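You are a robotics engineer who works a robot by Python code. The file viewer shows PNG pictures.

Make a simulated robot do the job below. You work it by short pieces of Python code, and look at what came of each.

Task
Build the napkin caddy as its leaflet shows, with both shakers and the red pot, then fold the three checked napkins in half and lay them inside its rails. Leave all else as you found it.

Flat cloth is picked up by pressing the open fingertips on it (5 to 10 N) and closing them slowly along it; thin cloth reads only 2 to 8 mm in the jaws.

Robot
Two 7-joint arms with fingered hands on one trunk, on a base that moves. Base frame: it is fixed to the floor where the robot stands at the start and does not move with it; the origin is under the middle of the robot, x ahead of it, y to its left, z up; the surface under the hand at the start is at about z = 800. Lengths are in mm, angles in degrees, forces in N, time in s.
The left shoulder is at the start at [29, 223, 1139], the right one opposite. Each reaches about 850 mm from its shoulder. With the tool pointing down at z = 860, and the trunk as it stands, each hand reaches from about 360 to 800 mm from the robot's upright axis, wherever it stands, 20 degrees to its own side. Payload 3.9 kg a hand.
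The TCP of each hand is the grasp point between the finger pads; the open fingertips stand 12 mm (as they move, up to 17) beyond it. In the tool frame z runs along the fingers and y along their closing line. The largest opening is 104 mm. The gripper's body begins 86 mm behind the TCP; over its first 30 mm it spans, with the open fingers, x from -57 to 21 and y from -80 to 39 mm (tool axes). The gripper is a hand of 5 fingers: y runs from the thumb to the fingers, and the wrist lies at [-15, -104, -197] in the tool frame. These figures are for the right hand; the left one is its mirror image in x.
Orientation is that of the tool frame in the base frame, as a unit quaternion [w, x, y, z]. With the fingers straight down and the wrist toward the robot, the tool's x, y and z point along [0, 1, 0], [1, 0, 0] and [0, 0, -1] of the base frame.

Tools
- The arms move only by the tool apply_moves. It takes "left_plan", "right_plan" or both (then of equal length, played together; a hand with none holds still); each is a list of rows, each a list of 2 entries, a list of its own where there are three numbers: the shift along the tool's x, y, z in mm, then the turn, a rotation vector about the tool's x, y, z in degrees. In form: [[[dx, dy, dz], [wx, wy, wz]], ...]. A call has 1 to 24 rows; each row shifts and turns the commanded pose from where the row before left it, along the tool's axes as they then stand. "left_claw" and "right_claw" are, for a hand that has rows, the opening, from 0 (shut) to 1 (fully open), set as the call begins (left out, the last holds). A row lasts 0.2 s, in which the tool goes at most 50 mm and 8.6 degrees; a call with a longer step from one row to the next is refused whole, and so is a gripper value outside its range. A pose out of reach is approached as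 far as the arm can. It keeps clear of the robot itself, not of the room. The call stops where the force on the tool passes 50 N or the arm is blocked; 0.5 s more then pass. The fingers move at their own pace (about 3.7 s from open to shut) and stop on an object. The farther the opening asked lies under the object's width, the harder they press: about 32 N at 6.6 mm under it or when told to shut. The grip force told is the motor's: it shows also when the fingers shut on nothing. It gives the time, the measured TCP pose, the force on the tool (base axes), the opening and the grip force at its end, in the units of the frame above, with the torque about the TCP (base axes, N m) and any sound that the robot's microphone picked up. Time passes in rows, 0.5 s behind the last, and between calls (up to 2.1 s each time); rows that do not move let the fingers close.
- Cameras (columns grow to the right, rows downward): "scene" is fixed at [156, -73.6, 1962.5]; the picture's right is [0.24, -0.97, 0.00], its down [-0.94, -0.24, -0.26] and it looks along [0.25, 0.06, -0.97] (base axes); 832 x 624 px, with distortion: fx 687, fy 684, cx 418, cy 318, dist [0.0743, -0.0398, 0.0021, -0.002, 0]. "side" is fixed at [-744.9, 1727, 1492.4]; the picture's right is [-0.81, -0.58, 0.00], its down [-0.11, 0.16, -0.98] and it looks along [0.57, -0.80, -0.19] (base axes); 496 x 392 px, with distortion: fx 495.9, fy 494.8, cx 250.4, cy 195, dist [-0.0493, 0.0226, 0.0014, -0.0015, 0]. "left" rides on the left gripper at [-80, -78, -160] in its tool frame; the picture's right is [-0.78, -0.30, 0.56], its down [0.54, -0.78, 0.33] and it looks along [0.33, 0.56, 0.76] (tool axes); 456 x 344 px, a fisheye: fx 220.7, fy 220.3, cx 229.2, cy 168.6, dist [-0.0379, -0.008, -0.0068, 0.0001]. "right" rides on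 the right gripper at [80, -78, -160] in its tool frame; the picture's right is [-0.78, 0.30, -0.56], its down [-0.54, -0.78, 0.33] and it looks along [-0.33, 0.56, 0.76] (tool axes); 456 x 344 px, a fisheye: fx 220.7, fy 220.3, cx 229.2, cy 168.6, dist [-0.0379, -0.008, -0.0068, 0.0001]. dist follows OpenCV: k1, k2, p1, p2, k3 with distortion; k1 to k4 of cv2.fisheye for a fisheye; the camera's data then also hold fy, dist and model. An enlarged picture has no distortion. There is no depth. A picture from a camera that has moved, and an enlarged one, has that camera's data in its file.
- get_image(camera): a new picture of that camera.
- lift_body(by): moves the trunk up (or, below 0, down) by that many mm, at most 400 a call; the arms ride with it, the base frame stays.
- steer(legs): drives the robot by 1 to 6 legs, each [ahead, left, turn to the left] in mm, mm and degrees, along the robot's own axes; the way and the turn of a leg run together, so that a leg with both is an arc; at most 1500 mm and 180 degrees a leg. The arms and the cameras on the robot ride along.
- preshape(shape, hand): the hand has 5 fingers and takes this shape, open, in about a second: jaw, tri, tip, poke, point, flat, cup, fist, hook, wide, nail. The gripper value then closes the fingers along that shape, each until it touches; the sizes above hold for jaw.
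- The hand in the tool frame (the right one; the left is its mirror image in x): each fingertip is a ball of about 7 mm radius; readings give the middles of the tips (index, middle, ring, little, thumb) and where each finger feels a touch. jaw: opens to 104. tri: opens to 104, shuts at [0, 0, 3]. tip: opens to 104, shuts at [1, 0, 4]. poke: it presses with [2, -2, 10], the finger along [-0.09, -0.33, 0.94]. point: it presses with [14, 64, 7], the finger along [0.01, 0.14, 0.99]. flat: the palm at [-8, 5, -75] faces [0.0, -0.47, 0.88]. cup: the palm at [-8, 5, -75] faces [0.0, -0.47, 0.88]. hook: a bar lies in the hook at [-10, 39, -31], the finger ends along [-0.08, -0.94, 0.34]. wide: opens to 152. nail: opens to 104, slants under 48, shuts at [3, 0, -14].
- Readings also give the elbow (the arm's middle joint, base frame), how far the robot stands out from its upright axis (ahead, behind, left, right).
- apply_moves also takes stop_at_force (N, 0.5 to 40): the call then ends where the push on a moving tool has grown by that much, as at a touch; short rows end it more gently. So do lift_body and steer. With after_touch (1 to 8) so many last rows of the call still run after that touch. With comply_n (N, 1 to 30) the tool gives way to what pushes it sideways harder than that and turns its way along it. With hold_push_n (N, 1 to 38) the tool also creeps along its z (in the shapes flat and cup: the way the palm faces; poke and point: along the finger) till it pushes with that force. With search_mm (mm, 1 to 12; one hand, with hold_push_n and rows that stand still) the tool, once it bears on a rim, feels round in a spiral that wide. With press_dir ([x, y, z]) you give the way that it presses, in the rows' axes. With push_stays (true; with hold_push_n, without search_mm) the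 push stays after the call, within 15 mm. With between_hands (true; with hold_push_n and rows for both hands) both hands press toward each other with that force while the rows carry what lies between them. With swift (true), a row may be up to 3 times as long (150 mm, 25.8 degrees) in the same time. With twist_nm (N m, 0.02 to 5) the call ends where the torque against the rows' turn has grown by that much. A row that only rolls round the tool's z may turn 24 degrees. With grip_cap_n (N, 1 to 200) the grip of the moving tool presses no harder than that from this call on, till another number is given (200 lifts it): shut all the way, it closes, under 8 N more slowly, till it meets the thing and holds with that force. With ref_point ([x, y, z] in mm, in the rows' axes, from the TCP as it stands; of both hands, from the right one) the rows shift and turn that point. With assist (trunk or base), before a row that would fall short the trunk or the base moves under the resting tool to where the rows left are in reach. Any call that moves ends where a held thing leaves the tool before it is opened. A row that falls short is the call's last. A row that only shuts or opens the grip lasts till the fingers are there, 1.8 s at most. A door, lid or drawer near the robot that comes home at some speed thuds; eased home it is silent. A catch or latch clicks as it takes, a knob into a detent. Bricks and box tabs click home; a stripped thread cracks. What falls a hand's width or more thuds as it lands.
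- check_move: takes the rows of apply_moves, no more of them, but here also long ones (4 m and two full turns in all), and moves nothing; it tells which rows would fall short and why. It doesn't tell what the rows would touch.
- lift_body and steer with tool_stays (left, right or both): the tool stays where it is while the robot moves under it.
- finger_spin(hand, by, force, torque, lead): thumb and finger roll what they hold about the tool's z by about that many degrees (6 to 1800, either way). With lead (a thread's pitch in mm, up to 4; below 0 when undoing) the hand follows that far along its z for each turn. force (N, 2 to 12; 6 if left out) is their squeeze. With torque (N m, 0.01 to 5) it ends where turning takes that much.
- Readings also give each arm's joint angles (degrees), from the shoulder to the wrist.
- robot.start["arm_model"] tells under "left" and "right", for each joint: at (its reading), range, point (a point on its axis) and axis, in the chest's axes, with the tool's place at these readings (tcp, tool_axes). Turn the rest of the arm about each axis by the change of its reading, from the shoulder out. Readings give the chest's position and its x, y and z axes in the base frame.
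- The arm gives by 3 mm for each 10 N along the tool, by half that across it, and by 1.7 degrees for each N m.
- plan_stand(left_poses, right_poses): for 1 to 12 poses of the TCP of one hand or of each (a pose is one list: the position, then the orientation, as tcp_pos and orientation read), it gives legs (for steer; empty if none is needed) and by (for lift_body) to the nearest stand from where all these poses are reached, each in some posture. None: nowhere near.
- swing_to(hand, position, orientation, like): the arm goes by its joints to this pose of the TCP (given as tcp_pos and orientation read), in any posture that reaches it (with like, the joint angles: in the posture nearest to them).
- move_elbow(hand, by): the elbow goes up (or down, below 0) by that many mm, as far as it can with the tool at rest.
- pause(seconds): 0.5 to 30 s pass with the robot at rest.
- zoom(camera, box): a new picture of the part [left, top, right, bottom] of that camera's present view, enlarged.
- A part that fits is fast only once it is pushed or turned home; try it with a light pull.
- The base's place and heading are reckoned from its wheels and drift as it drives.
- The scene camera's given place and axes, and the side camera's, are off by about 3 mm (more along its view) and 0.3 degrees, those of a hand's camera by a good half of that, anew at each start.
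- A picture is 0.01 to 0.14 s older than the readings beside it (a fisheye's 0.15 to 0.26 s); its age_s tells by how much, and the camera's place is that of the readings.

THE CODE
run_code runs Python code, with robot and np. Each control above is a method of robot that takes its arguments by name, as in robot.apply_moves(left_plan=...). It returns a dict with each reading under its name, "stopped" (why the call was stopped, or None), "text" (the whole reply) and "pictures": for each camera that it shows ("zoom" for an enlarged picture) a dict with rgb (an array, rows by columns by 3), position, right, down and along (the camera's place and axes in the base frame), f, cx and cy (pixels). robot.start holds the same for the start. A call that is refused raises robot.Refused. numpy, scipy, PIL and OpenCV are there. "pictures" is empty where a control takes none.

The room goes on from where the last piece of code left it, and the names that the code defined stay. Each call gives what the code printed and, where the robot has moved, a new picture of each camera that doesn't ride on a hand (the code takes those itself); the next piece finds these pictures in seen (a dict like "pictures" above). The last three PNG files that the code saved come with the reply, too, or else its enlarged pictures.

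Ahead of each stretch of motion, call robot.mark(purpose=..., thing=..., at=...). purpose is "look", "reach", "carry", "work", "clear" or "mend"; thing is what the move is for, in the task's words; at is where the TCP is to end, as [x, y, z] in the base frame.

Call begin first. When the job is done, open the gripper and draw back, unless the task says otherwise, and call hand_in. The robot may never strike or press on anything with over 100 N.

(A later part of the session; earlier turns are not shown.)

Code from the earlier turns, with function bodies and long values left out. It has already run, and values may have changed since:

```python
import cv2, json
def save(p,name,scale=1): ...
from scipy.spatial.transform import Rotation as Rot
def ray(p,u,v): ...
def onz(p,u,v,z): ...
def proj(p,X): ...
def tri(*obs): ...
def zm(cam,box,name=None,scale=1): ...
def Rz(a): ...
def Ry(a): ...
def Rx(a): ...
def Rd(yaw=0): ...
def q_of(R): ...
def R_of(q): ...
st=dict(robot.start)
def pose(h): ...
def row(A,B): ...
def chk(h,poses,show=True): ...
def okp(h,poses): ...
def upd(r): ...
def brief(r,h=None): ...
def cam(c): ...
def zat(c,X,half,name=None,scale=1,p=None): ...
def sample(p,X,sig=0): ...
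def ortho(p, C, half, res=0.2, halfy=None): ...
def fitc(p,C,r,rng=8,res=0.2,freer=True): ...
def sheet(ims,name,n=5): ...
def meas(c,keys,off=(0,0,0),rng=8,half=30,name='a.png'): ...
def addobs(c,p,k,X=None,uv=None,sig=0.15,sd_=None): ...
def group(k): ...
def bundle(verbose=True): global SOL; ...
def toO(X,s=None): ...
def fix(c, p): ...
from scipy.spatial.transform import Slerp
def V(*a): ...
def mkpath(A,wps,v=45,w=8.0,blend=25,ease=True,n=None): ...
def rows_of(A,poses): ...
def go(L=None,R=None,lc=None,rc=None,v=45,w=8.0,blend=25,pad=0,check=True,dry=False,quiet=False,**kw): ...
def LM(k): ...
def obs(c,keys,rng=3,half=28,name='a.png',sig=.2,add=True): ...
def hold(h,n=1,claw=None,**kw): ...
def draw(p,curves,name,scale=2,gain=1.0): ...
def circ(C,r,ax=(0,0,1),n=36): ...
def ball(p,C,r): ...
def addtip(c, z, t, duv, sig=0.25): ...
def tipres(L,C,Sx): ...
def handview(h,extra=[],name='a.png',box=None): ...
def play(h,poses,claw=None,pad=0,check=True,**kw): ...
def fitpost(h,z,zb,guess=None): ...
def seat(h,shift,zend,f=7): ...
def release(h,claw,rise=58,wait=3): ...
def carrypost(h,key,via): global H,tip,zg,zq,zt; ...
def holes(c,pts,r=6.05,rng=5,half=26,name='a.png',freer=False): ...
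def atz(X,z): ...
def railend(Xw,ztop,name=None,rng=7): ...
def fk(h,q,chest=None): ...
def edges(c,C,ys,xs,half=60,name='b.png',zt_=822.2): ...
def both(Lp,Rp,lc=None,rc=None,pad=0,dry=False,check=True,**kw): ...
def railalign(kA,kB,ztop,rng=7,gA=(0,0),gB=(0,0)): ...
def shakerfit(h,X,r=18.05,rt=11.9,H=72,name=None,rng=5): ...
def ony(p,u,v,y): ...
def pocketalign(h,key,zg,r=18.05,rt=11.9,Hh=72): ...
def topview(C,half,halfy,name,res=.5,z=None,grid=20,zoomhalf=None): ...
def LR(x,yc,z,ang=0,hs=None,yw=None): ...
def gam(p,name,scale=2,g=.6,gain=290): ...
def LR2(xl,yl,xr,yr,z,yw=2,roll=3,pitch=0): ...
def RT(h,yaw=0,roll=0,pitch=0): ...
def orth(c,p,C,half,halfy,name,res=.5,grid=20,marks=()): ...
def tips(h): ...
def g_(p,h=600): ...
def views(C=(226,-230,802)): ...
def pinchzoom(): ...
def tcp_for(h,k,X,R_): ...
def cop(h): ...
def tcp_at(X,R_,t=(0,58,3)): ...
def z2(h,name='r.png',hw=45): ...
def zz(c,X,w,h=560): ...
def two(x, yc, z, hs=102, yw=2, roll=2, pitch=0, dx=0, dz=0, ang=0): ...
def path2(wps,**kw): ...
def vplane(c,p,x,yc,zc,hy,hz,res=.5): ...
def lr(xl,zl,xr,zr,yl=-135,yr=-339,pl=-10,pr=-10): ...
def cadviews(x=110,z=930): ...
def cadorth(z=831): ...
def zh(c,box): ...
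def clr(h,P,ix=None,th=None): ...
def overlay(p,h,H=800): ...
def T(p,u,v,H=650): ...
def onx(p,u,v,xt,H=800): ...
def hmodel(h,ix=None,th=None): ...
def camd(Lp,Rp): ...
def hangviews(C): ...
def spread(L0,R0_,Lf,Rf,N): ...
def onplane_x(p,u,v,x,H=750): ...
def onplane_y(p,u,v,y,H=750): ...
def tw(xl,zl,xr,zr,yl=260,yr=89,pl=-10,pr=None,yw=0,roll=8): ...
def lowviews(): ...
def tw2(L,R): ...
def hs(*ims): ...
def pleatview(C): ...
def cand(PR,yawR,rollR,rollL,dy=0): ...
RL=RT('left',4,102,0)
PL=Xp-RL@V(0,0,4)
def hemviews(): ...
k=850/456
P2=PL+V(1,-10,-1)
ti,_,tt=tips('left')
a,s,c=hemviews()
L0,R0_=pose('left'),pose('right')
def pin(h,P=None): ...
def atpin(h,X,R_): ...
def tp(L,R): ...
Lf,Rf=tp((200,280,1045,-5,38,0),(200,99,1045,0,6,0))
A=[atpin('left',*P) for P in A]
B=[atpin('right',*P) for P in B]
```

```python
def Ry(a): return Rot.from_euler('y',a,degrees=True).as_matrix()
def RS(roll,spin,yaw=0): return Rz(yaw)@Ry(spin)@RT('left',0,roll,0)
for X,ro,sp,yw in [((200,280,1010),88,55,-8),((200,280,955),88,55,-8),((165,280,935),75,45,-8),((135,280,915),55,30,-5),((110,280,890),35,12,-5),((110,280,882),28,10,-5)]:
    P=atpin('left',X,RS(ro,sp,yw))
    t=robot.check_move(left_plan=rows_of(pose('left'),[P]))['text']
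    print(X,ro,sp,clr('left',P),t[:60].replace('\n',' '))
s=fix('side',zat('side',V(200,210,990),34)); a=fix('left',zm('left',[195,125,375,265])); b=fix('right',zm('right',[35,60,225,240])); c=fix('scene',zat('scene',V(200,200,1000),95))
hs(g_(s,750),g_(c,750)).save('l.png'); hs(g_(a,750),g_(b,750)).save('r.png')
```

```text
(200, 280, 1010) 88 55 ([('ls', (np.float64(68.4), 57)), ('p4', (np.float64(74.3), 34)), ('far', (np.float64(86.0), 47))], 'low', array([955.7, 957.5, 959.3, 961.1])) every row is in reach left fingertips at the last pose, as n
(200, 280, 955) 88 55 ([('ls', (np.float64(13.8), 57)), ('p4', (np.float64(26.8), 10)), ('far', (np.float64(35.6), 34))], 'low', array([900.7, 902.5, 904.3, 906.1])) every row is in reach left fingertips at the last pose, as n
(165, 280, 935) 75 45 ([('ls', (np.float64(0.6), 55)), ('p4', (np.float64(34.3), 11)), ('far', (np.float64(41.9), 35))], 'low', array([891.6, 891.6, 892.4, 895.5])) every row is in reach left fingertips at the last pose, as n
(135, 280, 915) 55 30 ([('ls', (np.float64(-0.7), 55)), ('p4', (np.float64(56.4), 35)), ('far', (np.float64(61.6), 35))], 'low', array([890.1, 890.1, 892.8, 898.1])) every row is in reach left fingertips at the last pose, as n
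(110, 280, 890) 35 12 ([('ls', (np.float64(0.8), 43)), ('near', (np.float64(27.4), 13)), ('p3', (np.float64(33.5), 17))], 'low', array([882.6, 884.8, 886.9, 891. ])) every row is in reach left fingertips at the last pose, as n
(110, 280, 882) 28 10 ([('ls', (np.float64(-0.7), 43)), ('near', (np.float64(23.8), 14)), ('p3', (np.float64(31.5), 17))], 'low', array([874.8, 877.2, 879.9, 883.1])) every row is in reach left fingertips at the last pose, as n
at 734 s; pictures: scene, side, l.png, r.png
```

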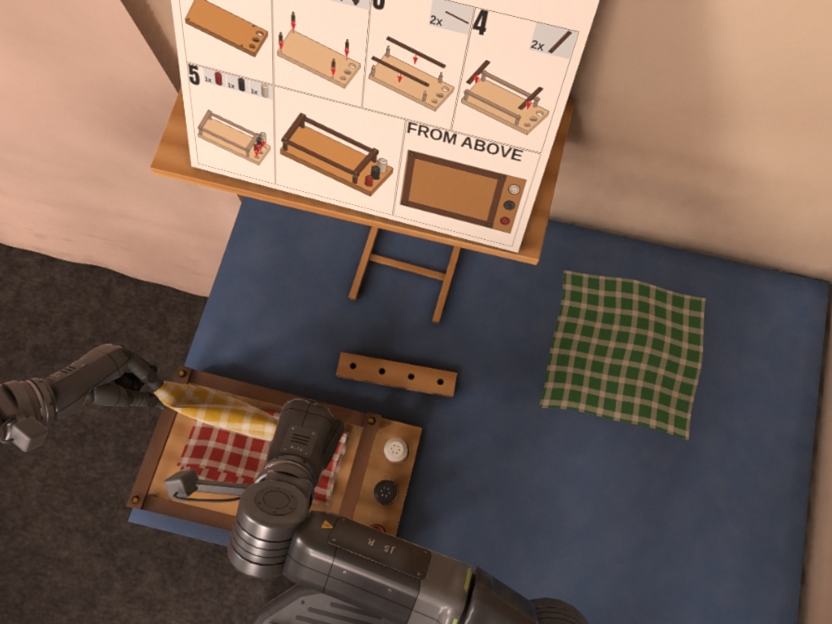

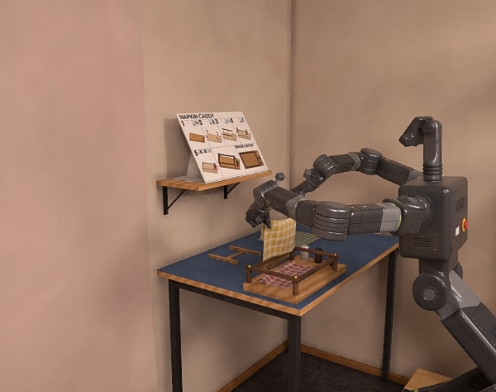

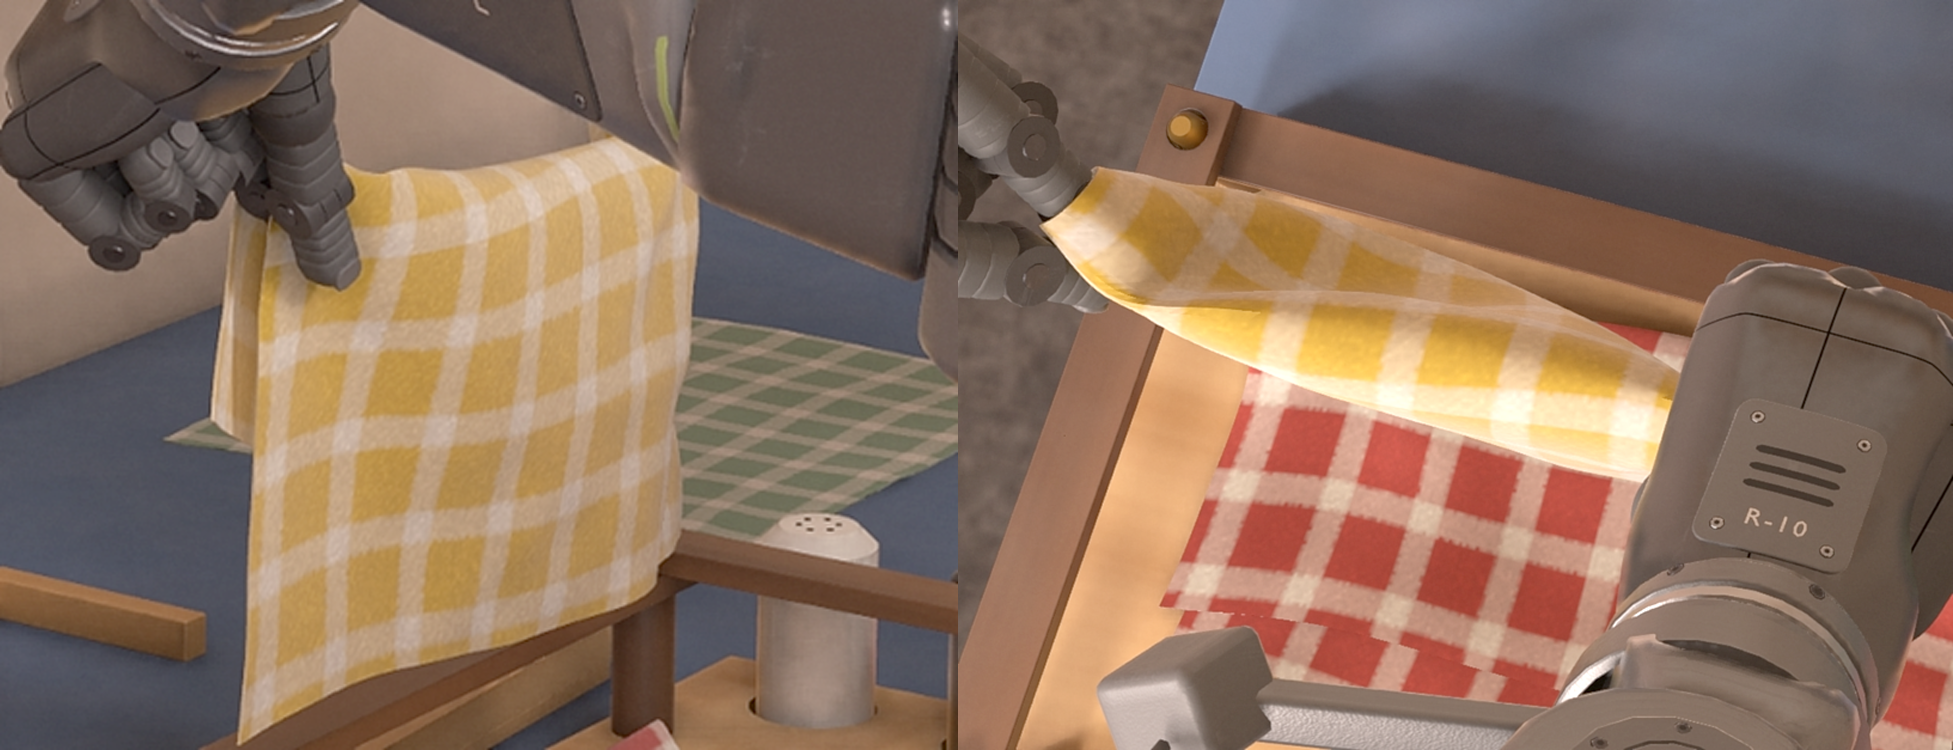

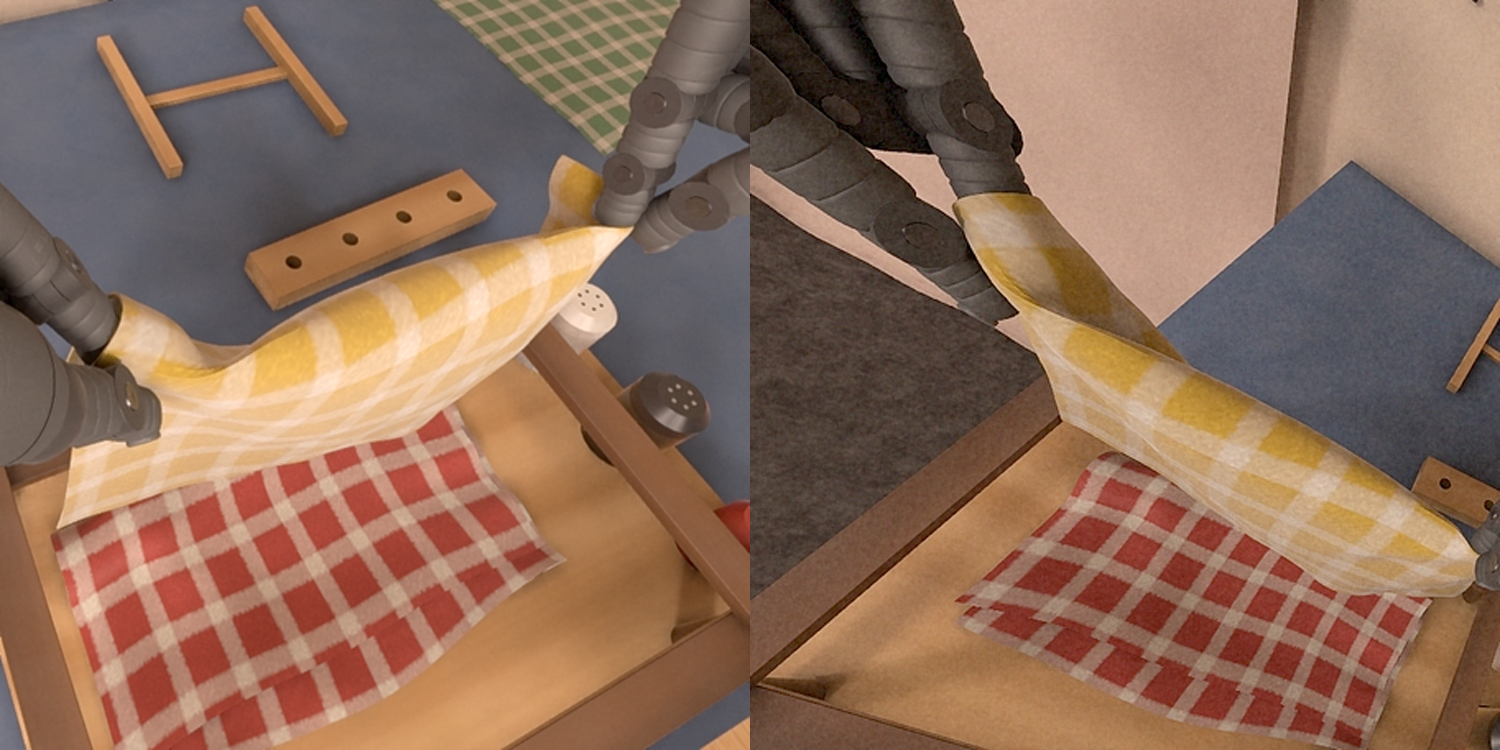

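```python
def pinpath(wps,N):
    # wps: list of ((Lpin,LR),(Rpin,RR)); distance between pinches interpolated
    segs=[]
    for w0,w1 in zip(wps,wps[1:]):
        segs.append(max(np.linalg.norm(w1[0][0]-w0[0][0])/20,np.linalg.norm(w1[1][0]-w0[1][0])/20,np.degrees(Rot.from_matrix(w0[0][1].T@w1[0][1]).magnitude())/6,np.degrees(Rot.from_matrix(w0[1][1].T@w1[1][1]).magnitude())/6))
    Tt=np.r_[0,np.cumsum(segs)];Tt/=Tt[-1]
    from scipy.interpolate import PchipInterpolator as PI
    m=PI(Tt,[(w[0][0]+w[1][0])/2 for w in wps]);d=PI(Tt,[w[0][0]-w[1][0] for w in wps]);l=[np.linalg.norm(w[0][0]-w[1][0]) for w in wps]
    sl=Slerp(Tt,Rot.from_matrix([w[0][1] for w in wps]));sr=Slerp(Tt,Rot.from_matrix([w[1][1] for w in wps]))
    w=np.ones(N);w[0]=w[-1]=.5;us=np.minimum(np.cumsum(w)/w.sum(),1);A=[];B=[]
    for u in us:
        dd=d(u);dd=dd/np.linalg.norm(dd)*np.interp(u,Tt,l)
        A.append(atpin('left',m(u)+dd/2,sl(u).as_matrix()));B.append(atpin('right',m(u)-dd/2,sr(u).as_matrix()))
    return A,B
def now(): return ((pin('left'),pose('left')[1]),(pin('right'),pose('right')[1]))
print(now()[0][0],now()[1][0],np.linalg.norm(now()[0][0]-now()[1][0]))
def rel(th,l=182): return l*V(0,np.sin(np.radians(th)),-np.cos(np.radians(th)))
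R1=V(202,75,1105);R2=V(205,20,1212)
wps=[now(),((R1+rel(78),Rx(-5)@RS(82,60,-8)),(R1,RT('right',0,8,0))),((R2+rel(40),Rx(-28)@RS(88,78,-8)),(R2,RT('right',0,12,0)))]
A,B=pinpath(wps,22)
for P,Q in list(zip(A,B))[::3]: print(np.round(P[0]),np.round(Q[0]),round(np.linalg.norm(pin('left',P)-pin('right',Q))),camd(P,Q),clr('left',P)[0][0])
both(A,B,dry=True)
```

```text
[ 203.57  282.95 1043.37] [ 200.45   98.84 1044.28] 184.13798161795845
[ 207.  285. 1047.] [ 200.   97. 1048.] 184 171.0 ('p4', (np.float64(148.7), 55))
[ 207.  283. 1048.] [ 201.   96. 1053.] 184 201.0 ('p4', (np.float64(137.3), 55))
[ 207.  280. 1052.] [ 201.   92. 1063.] 183 236.0 ('p4', (np.float64(130.1), 55))
[ 206.  273. 1057.] [ 202.   86. 1079.] 183 273.0 ('ls', (np.float64(127.8), 55))
[ 206.  263. 1062.] [ 202.   78. 1097.] 182 311.0 ('p4', (np.float64(123.7), 47))
[ 205.  247. 1067.] [ 202.   66. 1122.] 182 350.0 ('ls', (np.float64(116.0), 59))
[ 206.  198. 1066.] [ 203.   40. 1170.] 182 395.0 ('ls', (np.float64(111.6), 59))
[ 207.  139. 1068.] [ 205.   18. 1216.] 182 430.0 ('far', (np.float64(111.8), 35))
CHECK 22 every row is in reach
left fingertips at the last pose, as now bent (base frame): [[209.0, 134.0, 1068.0], [208.0, 192.0, 1040.0], [194.0, 199.0, 1035.0], [182.0, 205.0, 1032.0], [201.0, 139.0, 1076.0]]
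right fingertips at the last pose, as now bent (base frame): [[209.0, 23.0, 1212.0], [202.0, -3.0, 1272.0], [199.0, -21.0, 1275.0], [199.0, -33.0, 1278.0], [200.0, 17.0, 1212.0]]
at 734 s; pictures: scene, side
```

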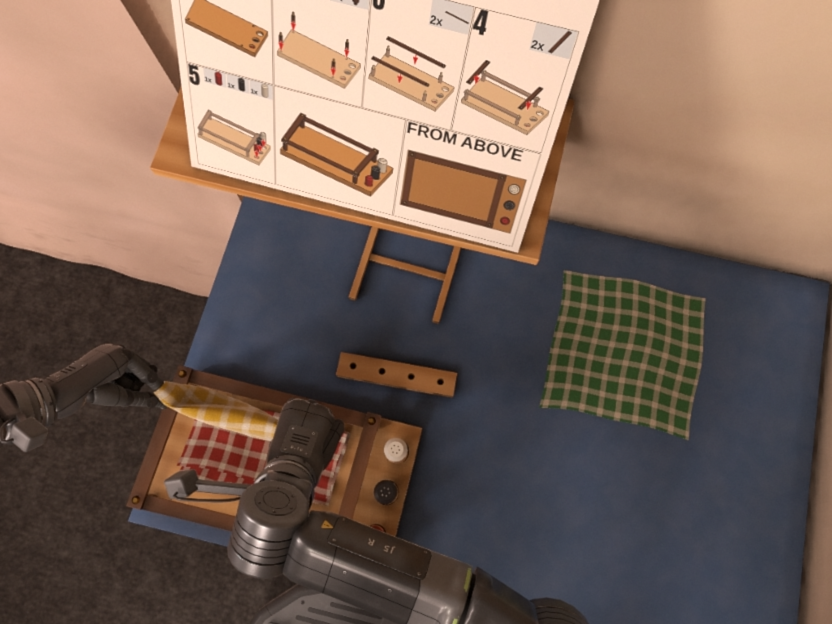

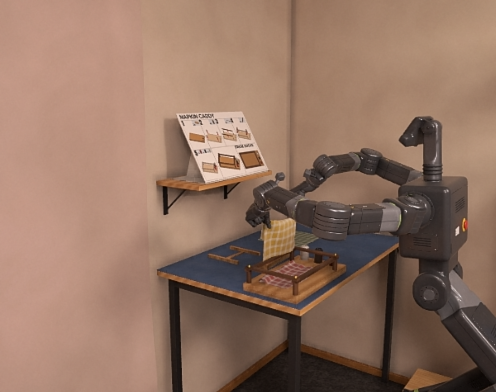

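```python
robot.mark(purpose='mend',thing='yellow checked napkin (move the crease to the middle)',at=np.round(A[-1][0]).tolist())
r=both(A,B,pad=2)
pl,pr,zs,z3=hangviews(V(205,80,1100))
```

```text
left pos [207.6, 139.2, 1068.3] F [0.0, -0.4, 0.3] T [0.07, 0.0, 0.04] open 0.0 grip 8.0 q [68.5, 51.8, -63.2, 81.5, 153.0, -66.7, 82.3] elbow [-79.0, 471.0, 1051.0]
right pos [204.1, 17.6, 1216.2] F [-0.4, 0.3, -0.1] T [0.01, -0.02, -0.02] open 0.0 grip 8.2 q [122.4, 18.1, -78.7, 84.5, 84.2, -89.1, 72.6] elbow [8.0, -304.0, 1290.0]
t 739.4 stopped None base [-302.7, 1.6, 0.8] chest [-311.2, -0.2, 1138.0]
  > left joints allow a turn about the tool's z of: [180.0, -60.0]
  > right joints allow a turn about the tool's z of: [80.0, -130.0]
[[-2.2, 2.2, 4.5], [9.1, -2.6, -57.9], [24.9, -4.3, -65.1], [37.1, -6.1, -70.0], [4.7, -7.2, 4.2]] [[4.3, 5.0, 4.4], [-8.9, -2.3, -59.4], [-26.6, -5.2, -66.1], [-36.9, -4.8, -70.8], [-2.0, -4.5, 3.7]]
at 739 s; pictures: scene, side, l.png, r.png
```

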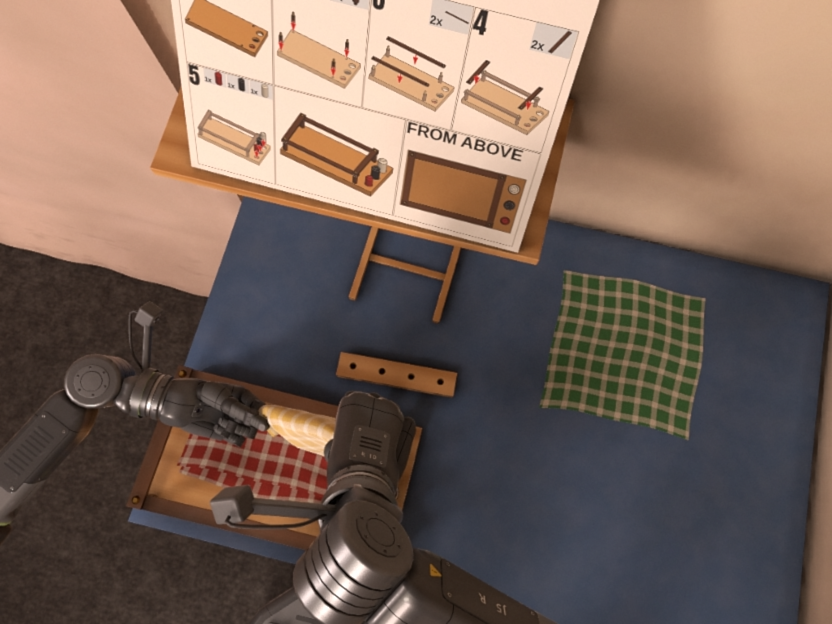

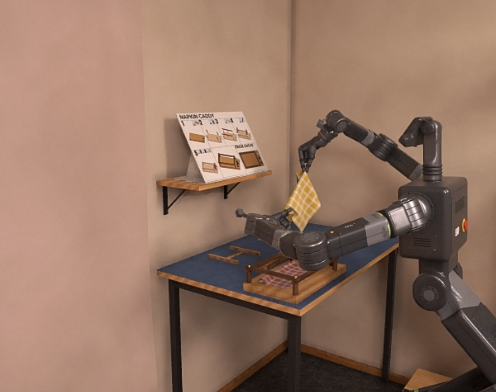

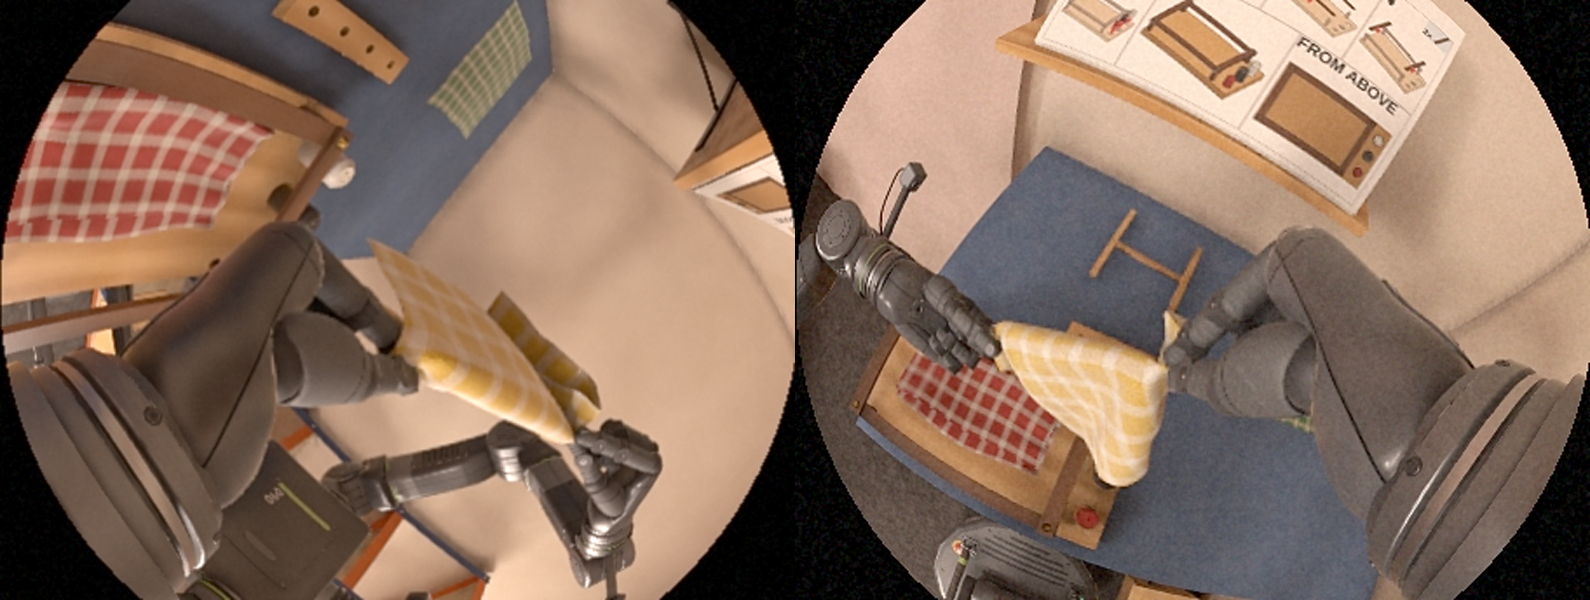

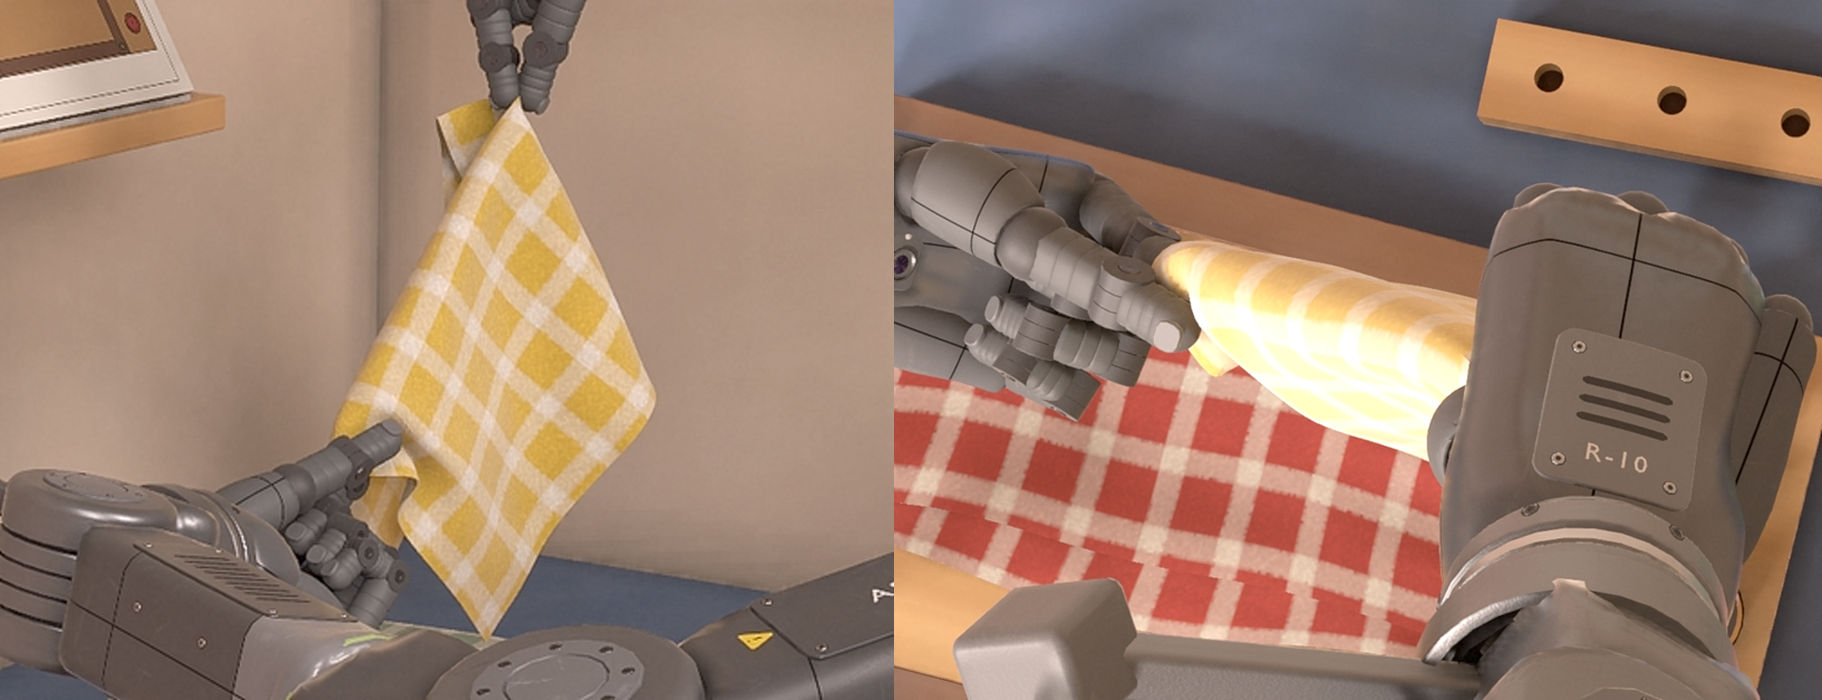

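```python
s=fix('side',zat('side',V(205,100,1090),36)); a=fix('left',zm('left',[195,125,355,270])); b=fix('right',zm('right',[95,165,225,290])); c=fix('scene',zat('scene',V(207,110,1090),50))
hs(g_(s,750),np.clip((cv2.resize(c['rgb'],(995,750),interpolation=cv2.INTER_CUBIC)/255)**2*255,0,255).astype('uint8')).save('l.png'); hs(g_(a,850),g_(b,850)).save('r.png')
```

```text
at 739 s; pictures: l.png, r.png
```

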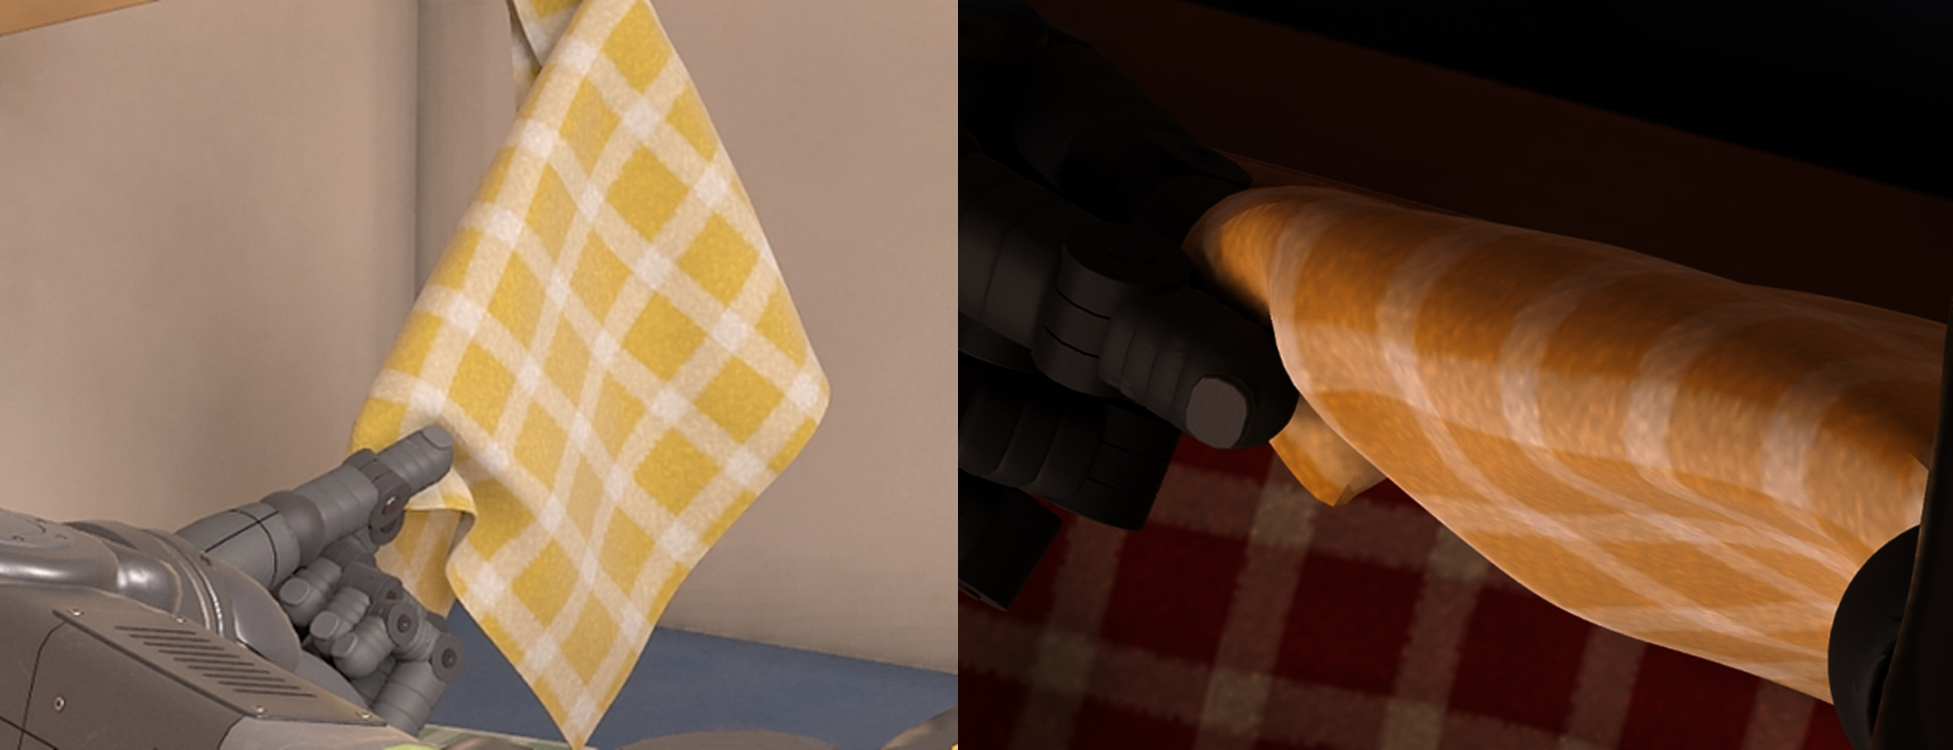

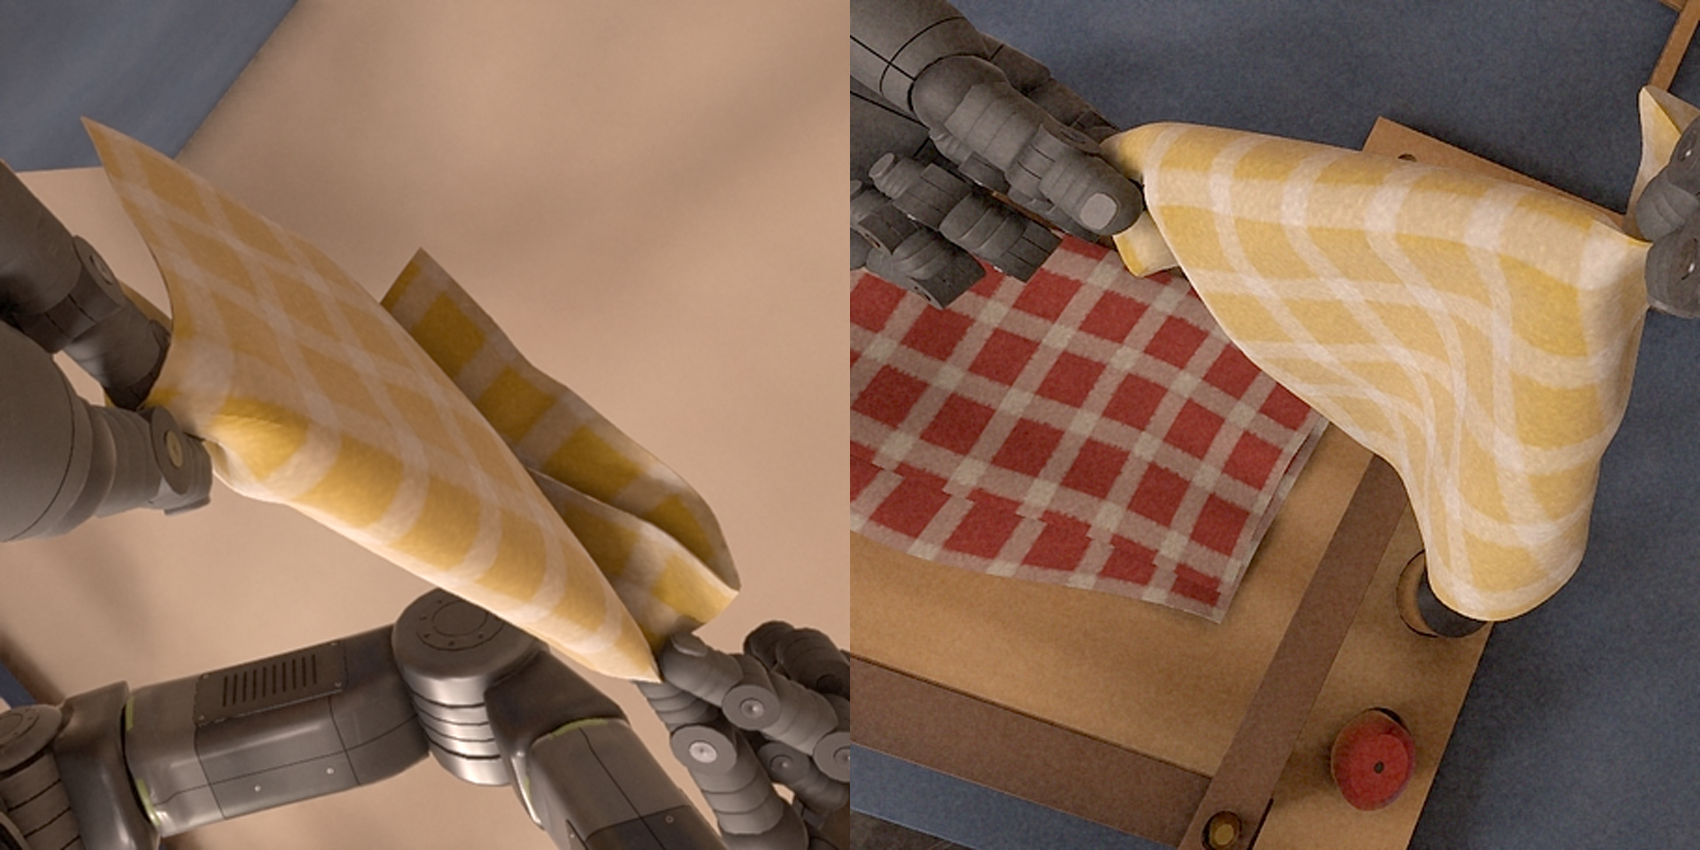

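```python
Lp0=pose('left'); RR=pose('right')[1]
R3=V(205,5,1230)
Lw=[(Lp0[0]+V(-7,-12,-6),Lp0[1]),(V(198,116,1042),Lp0[1]),(V(203,140,1022),Rx(-15)@RS(88,65,-8)),(V(215,150,1065),RS(75,25,-10)),(V(215,128,1105),RT('left',-10,62,0))]
Rw=[(R3+V(0,0,4),RR)]
A=mkpath(pose('left'),Lw,14,7.5,10); B=mkpath(pose('right'),Rw,n=7); B=B+[B[-1]]*(len(A)-7)
for P,Q in list(zip(A,B))[::2]: print(np.round(P[0]),np.round(Q[0]),round(np.linalg.norm(pin('left',P)-pin('right',Q))),camd(P,Q),clr('left',P)[0][0])
print(len(A))
both(A,B,dry=True)
```

```text
[ 204.  134. 1066.] [ 204.   17. 1218.] 183 430.0 ('far', (np.float64(109.7), 35))
[ 199.  119. 1045.] [ 204.   12. 1224.] 199 442.0 ('far', (np.float64(91.5), 11))
[ 202.  134. 1027.] [ 205.    8. 1230.] 230 437.0 ('far', (np.float64(82.0), 35))
[ 206.  142. 1032.] [ 205.    5. 1234.] 237 410.0 ('far', (np.float64(91.2), 47))
[ 210.  146. 1046.] [ 205.    5. 1234.] 228 371.0 ('far', (np.float64(108.1), 59))
[ 214.  149. 1060.] [ 205.    5. 1234.] 220 335.0 ('far', (np.float64(131.4), 59))
[ 215.  143. 1078.] [ 205.    5. 1234.] 203 295.0 ('far', (np.float64(156.8), 55))
[ 215.  131. 1100.] [ 205.    5. 1234.] 180 258.0 ('far', (np.float64(187.3), 55))
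16
CHECK 16 every row is in reach
left fingertips at the last pose, as now bent (base frame): [[216.0, 123.0, 1105.0], [223.0, 184.0, 1125.0], [223.0, 197.0, 1113.0], [223.0, 207.0, 1105.0], [208.0, 128.0, 1098.0]]
right fingertips at the last pose, as now bent (base frame): [[210.0, 11.0, 1230.0], [203.0, -16.0, 1290.0], [200.0, -34.0, 1293.0], [200.0, -45.0, 1295.0], [201.0, 5.0, 1229.0]]
at 739 s; pictures: scene, side
```

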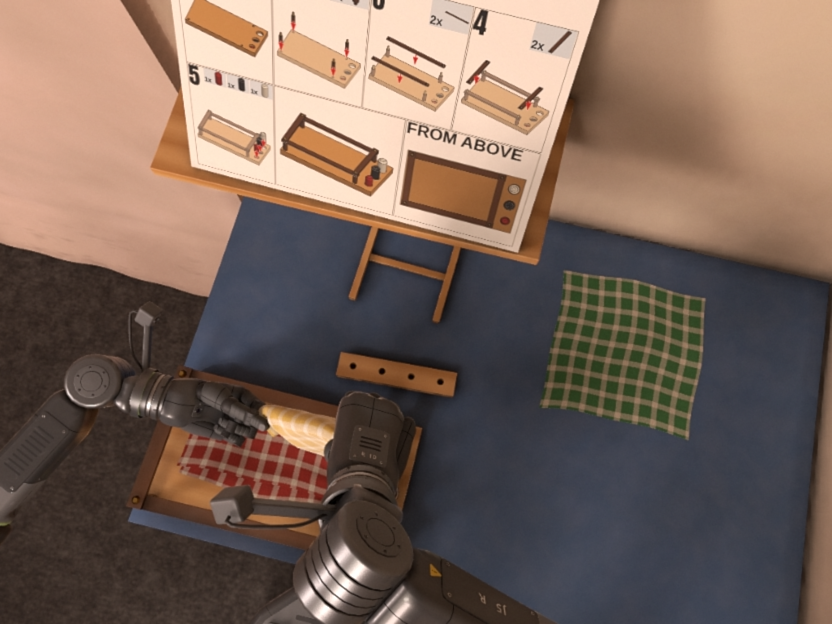

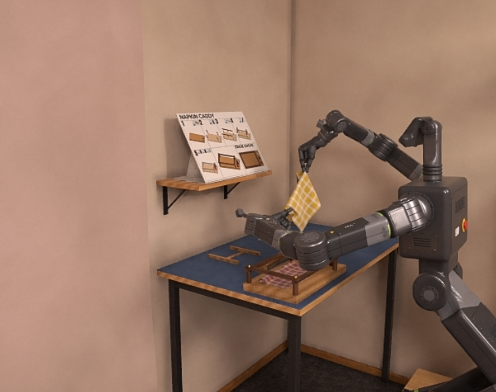

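```python
robot.mark(purpose='reach',thing='yellow checked napkin (fold near its left end)',at=[210,55,1070])
r=both([pose('left')]*3+A,[pose('right')]*3+B,lc=.55,pad=4)
pl,pr,zs,z3=hangviews(V(205,50,1110))
```

```text
left pos [214.9, 127.8, 1104.6] F [0.5, -0.5, 0.6] T [0.11, 0.06, -0.02] open 57.4 grip 0.1 q [70.7, 54.2, -48.3, 100.7, 105.1, -50.7, 47.4] elbow [-86.0, 481.0, 1067.0]
right pos [204.8, 5.6, 1233.8] F [-0.4, 0.5, -0.1] T [-0.03, -0.02, -0.04] open 0.0 grip 8.2 q [123.7, 18.9, -77.6, 82.6, 85.4, -90.4, 70.1] elbow [3.0, -308.0, 1296.0]
t 745.0 stopped None base [-302.7, 1.6, 0.8] chest [-311.2, -0.3, 1137.6]
  > left joints allow a turn about the tool's z of: [120.0, -130.0]
  > right joints allow a turn about the tool's z of: [80.0, -120.0]
[[0.2, 34.7, 4.2], [8.6, -4.2, -46.8], [25.2, -7.5, -55.4], [37.5, -8.1, -61.9], [-0.6, -37.3, 3.0]] [[4.3, 5.0, 4.4], [-8.9, -2.3, -59.4], [-26.6, -5.2, -66.1], [-36.9, -4.8, -70.8], [-2.0, -4.5, 3.7]]
at 745 s; pictures: scene, side, l.png, r.png
```

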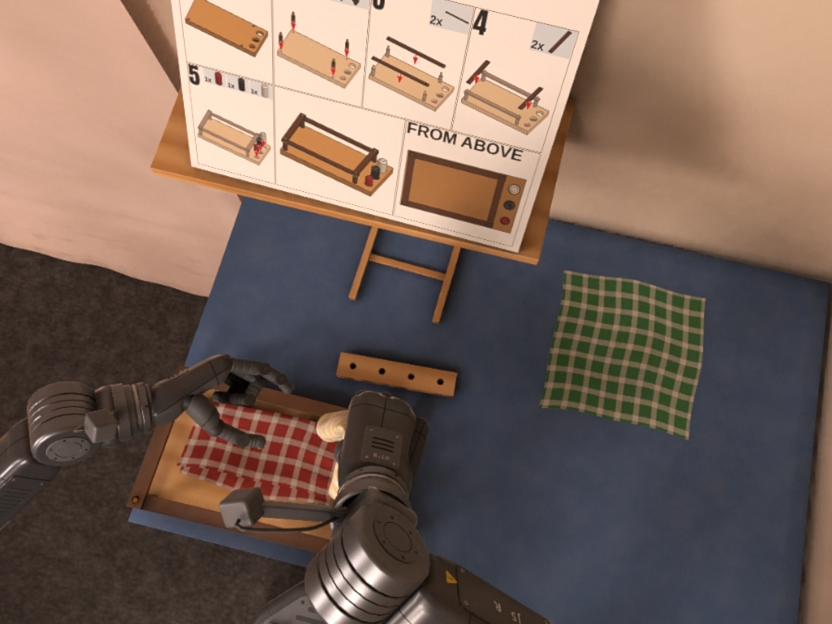

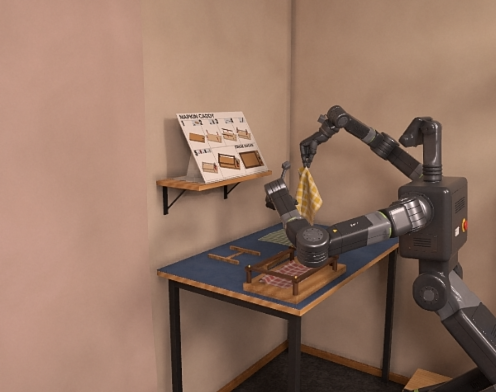

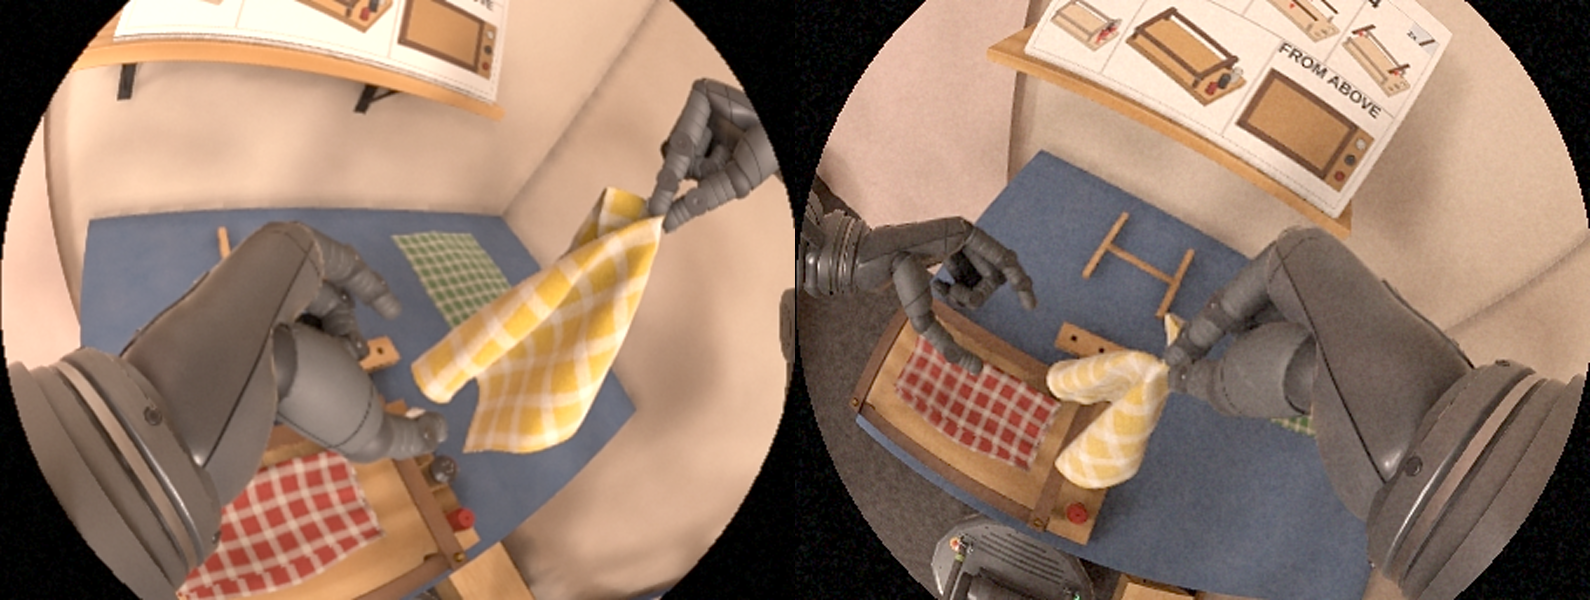

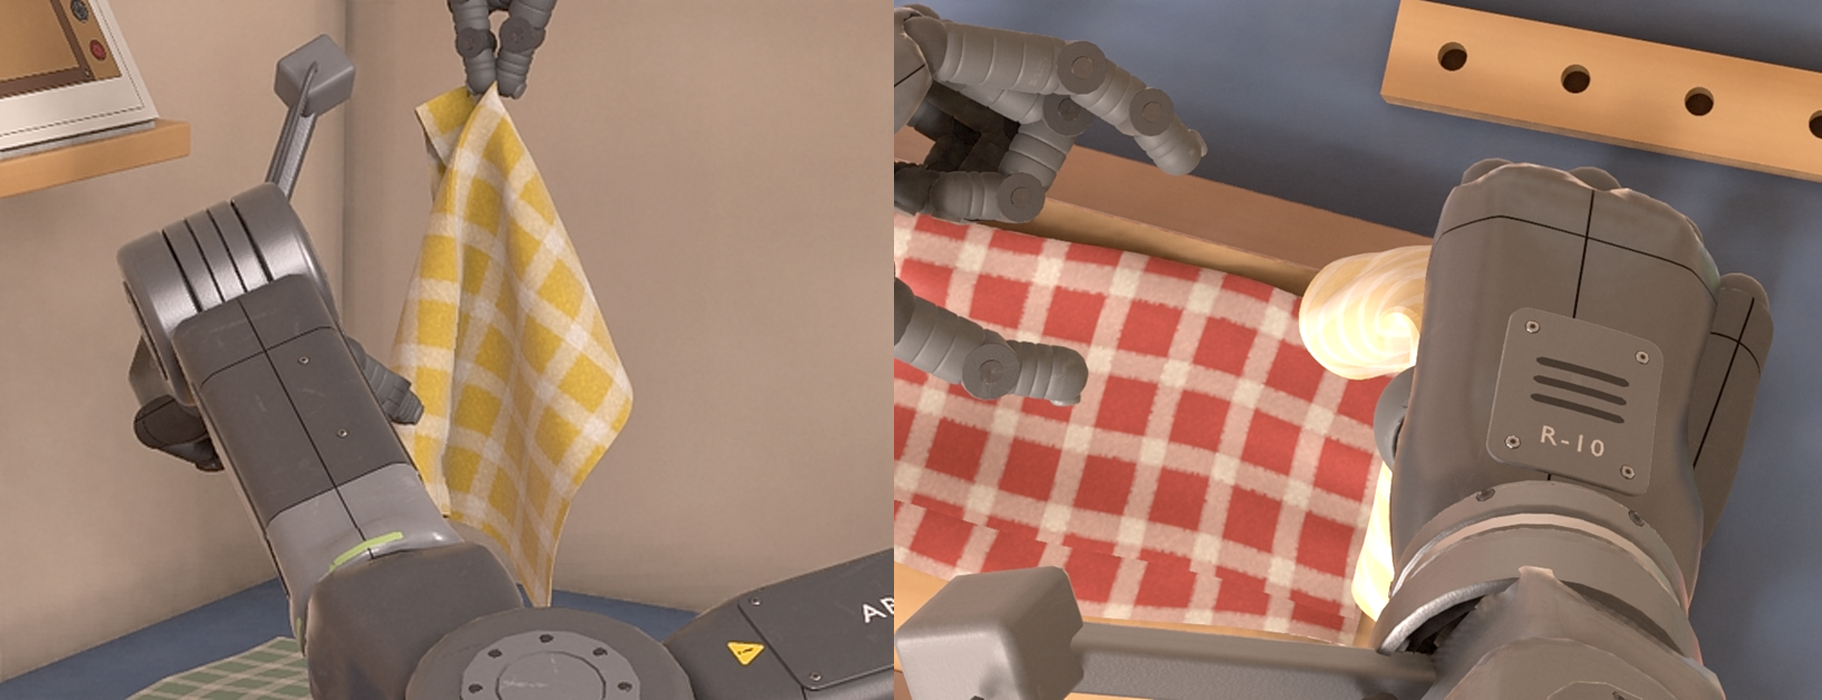

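```python
a=fix('left',zm('left',[228,150,348,270])); b=fix('right',zm('right',[130,180,220,270])); c=fix('scene',zat('scene',V(210,50,1060),35)); s=fix('side',zat('side',V(205,30,1090),30))
dk=lambda p,H:np.clip((cv2.resize(p['rgb'],(int(p['rgb'].shape[1]*H/p['rgb'].shape[0]),H),interpolation=cv2.INTER_CUBIC)/255)**1.6*270,0,255).astype('uint8')
hs(g_(a,900),g_(b,900)).save('l.png'); hs(dk(c,700),g_(s,700)).save('r.png')
```

```text
at 745 s; pictures: l.png, r.png
```

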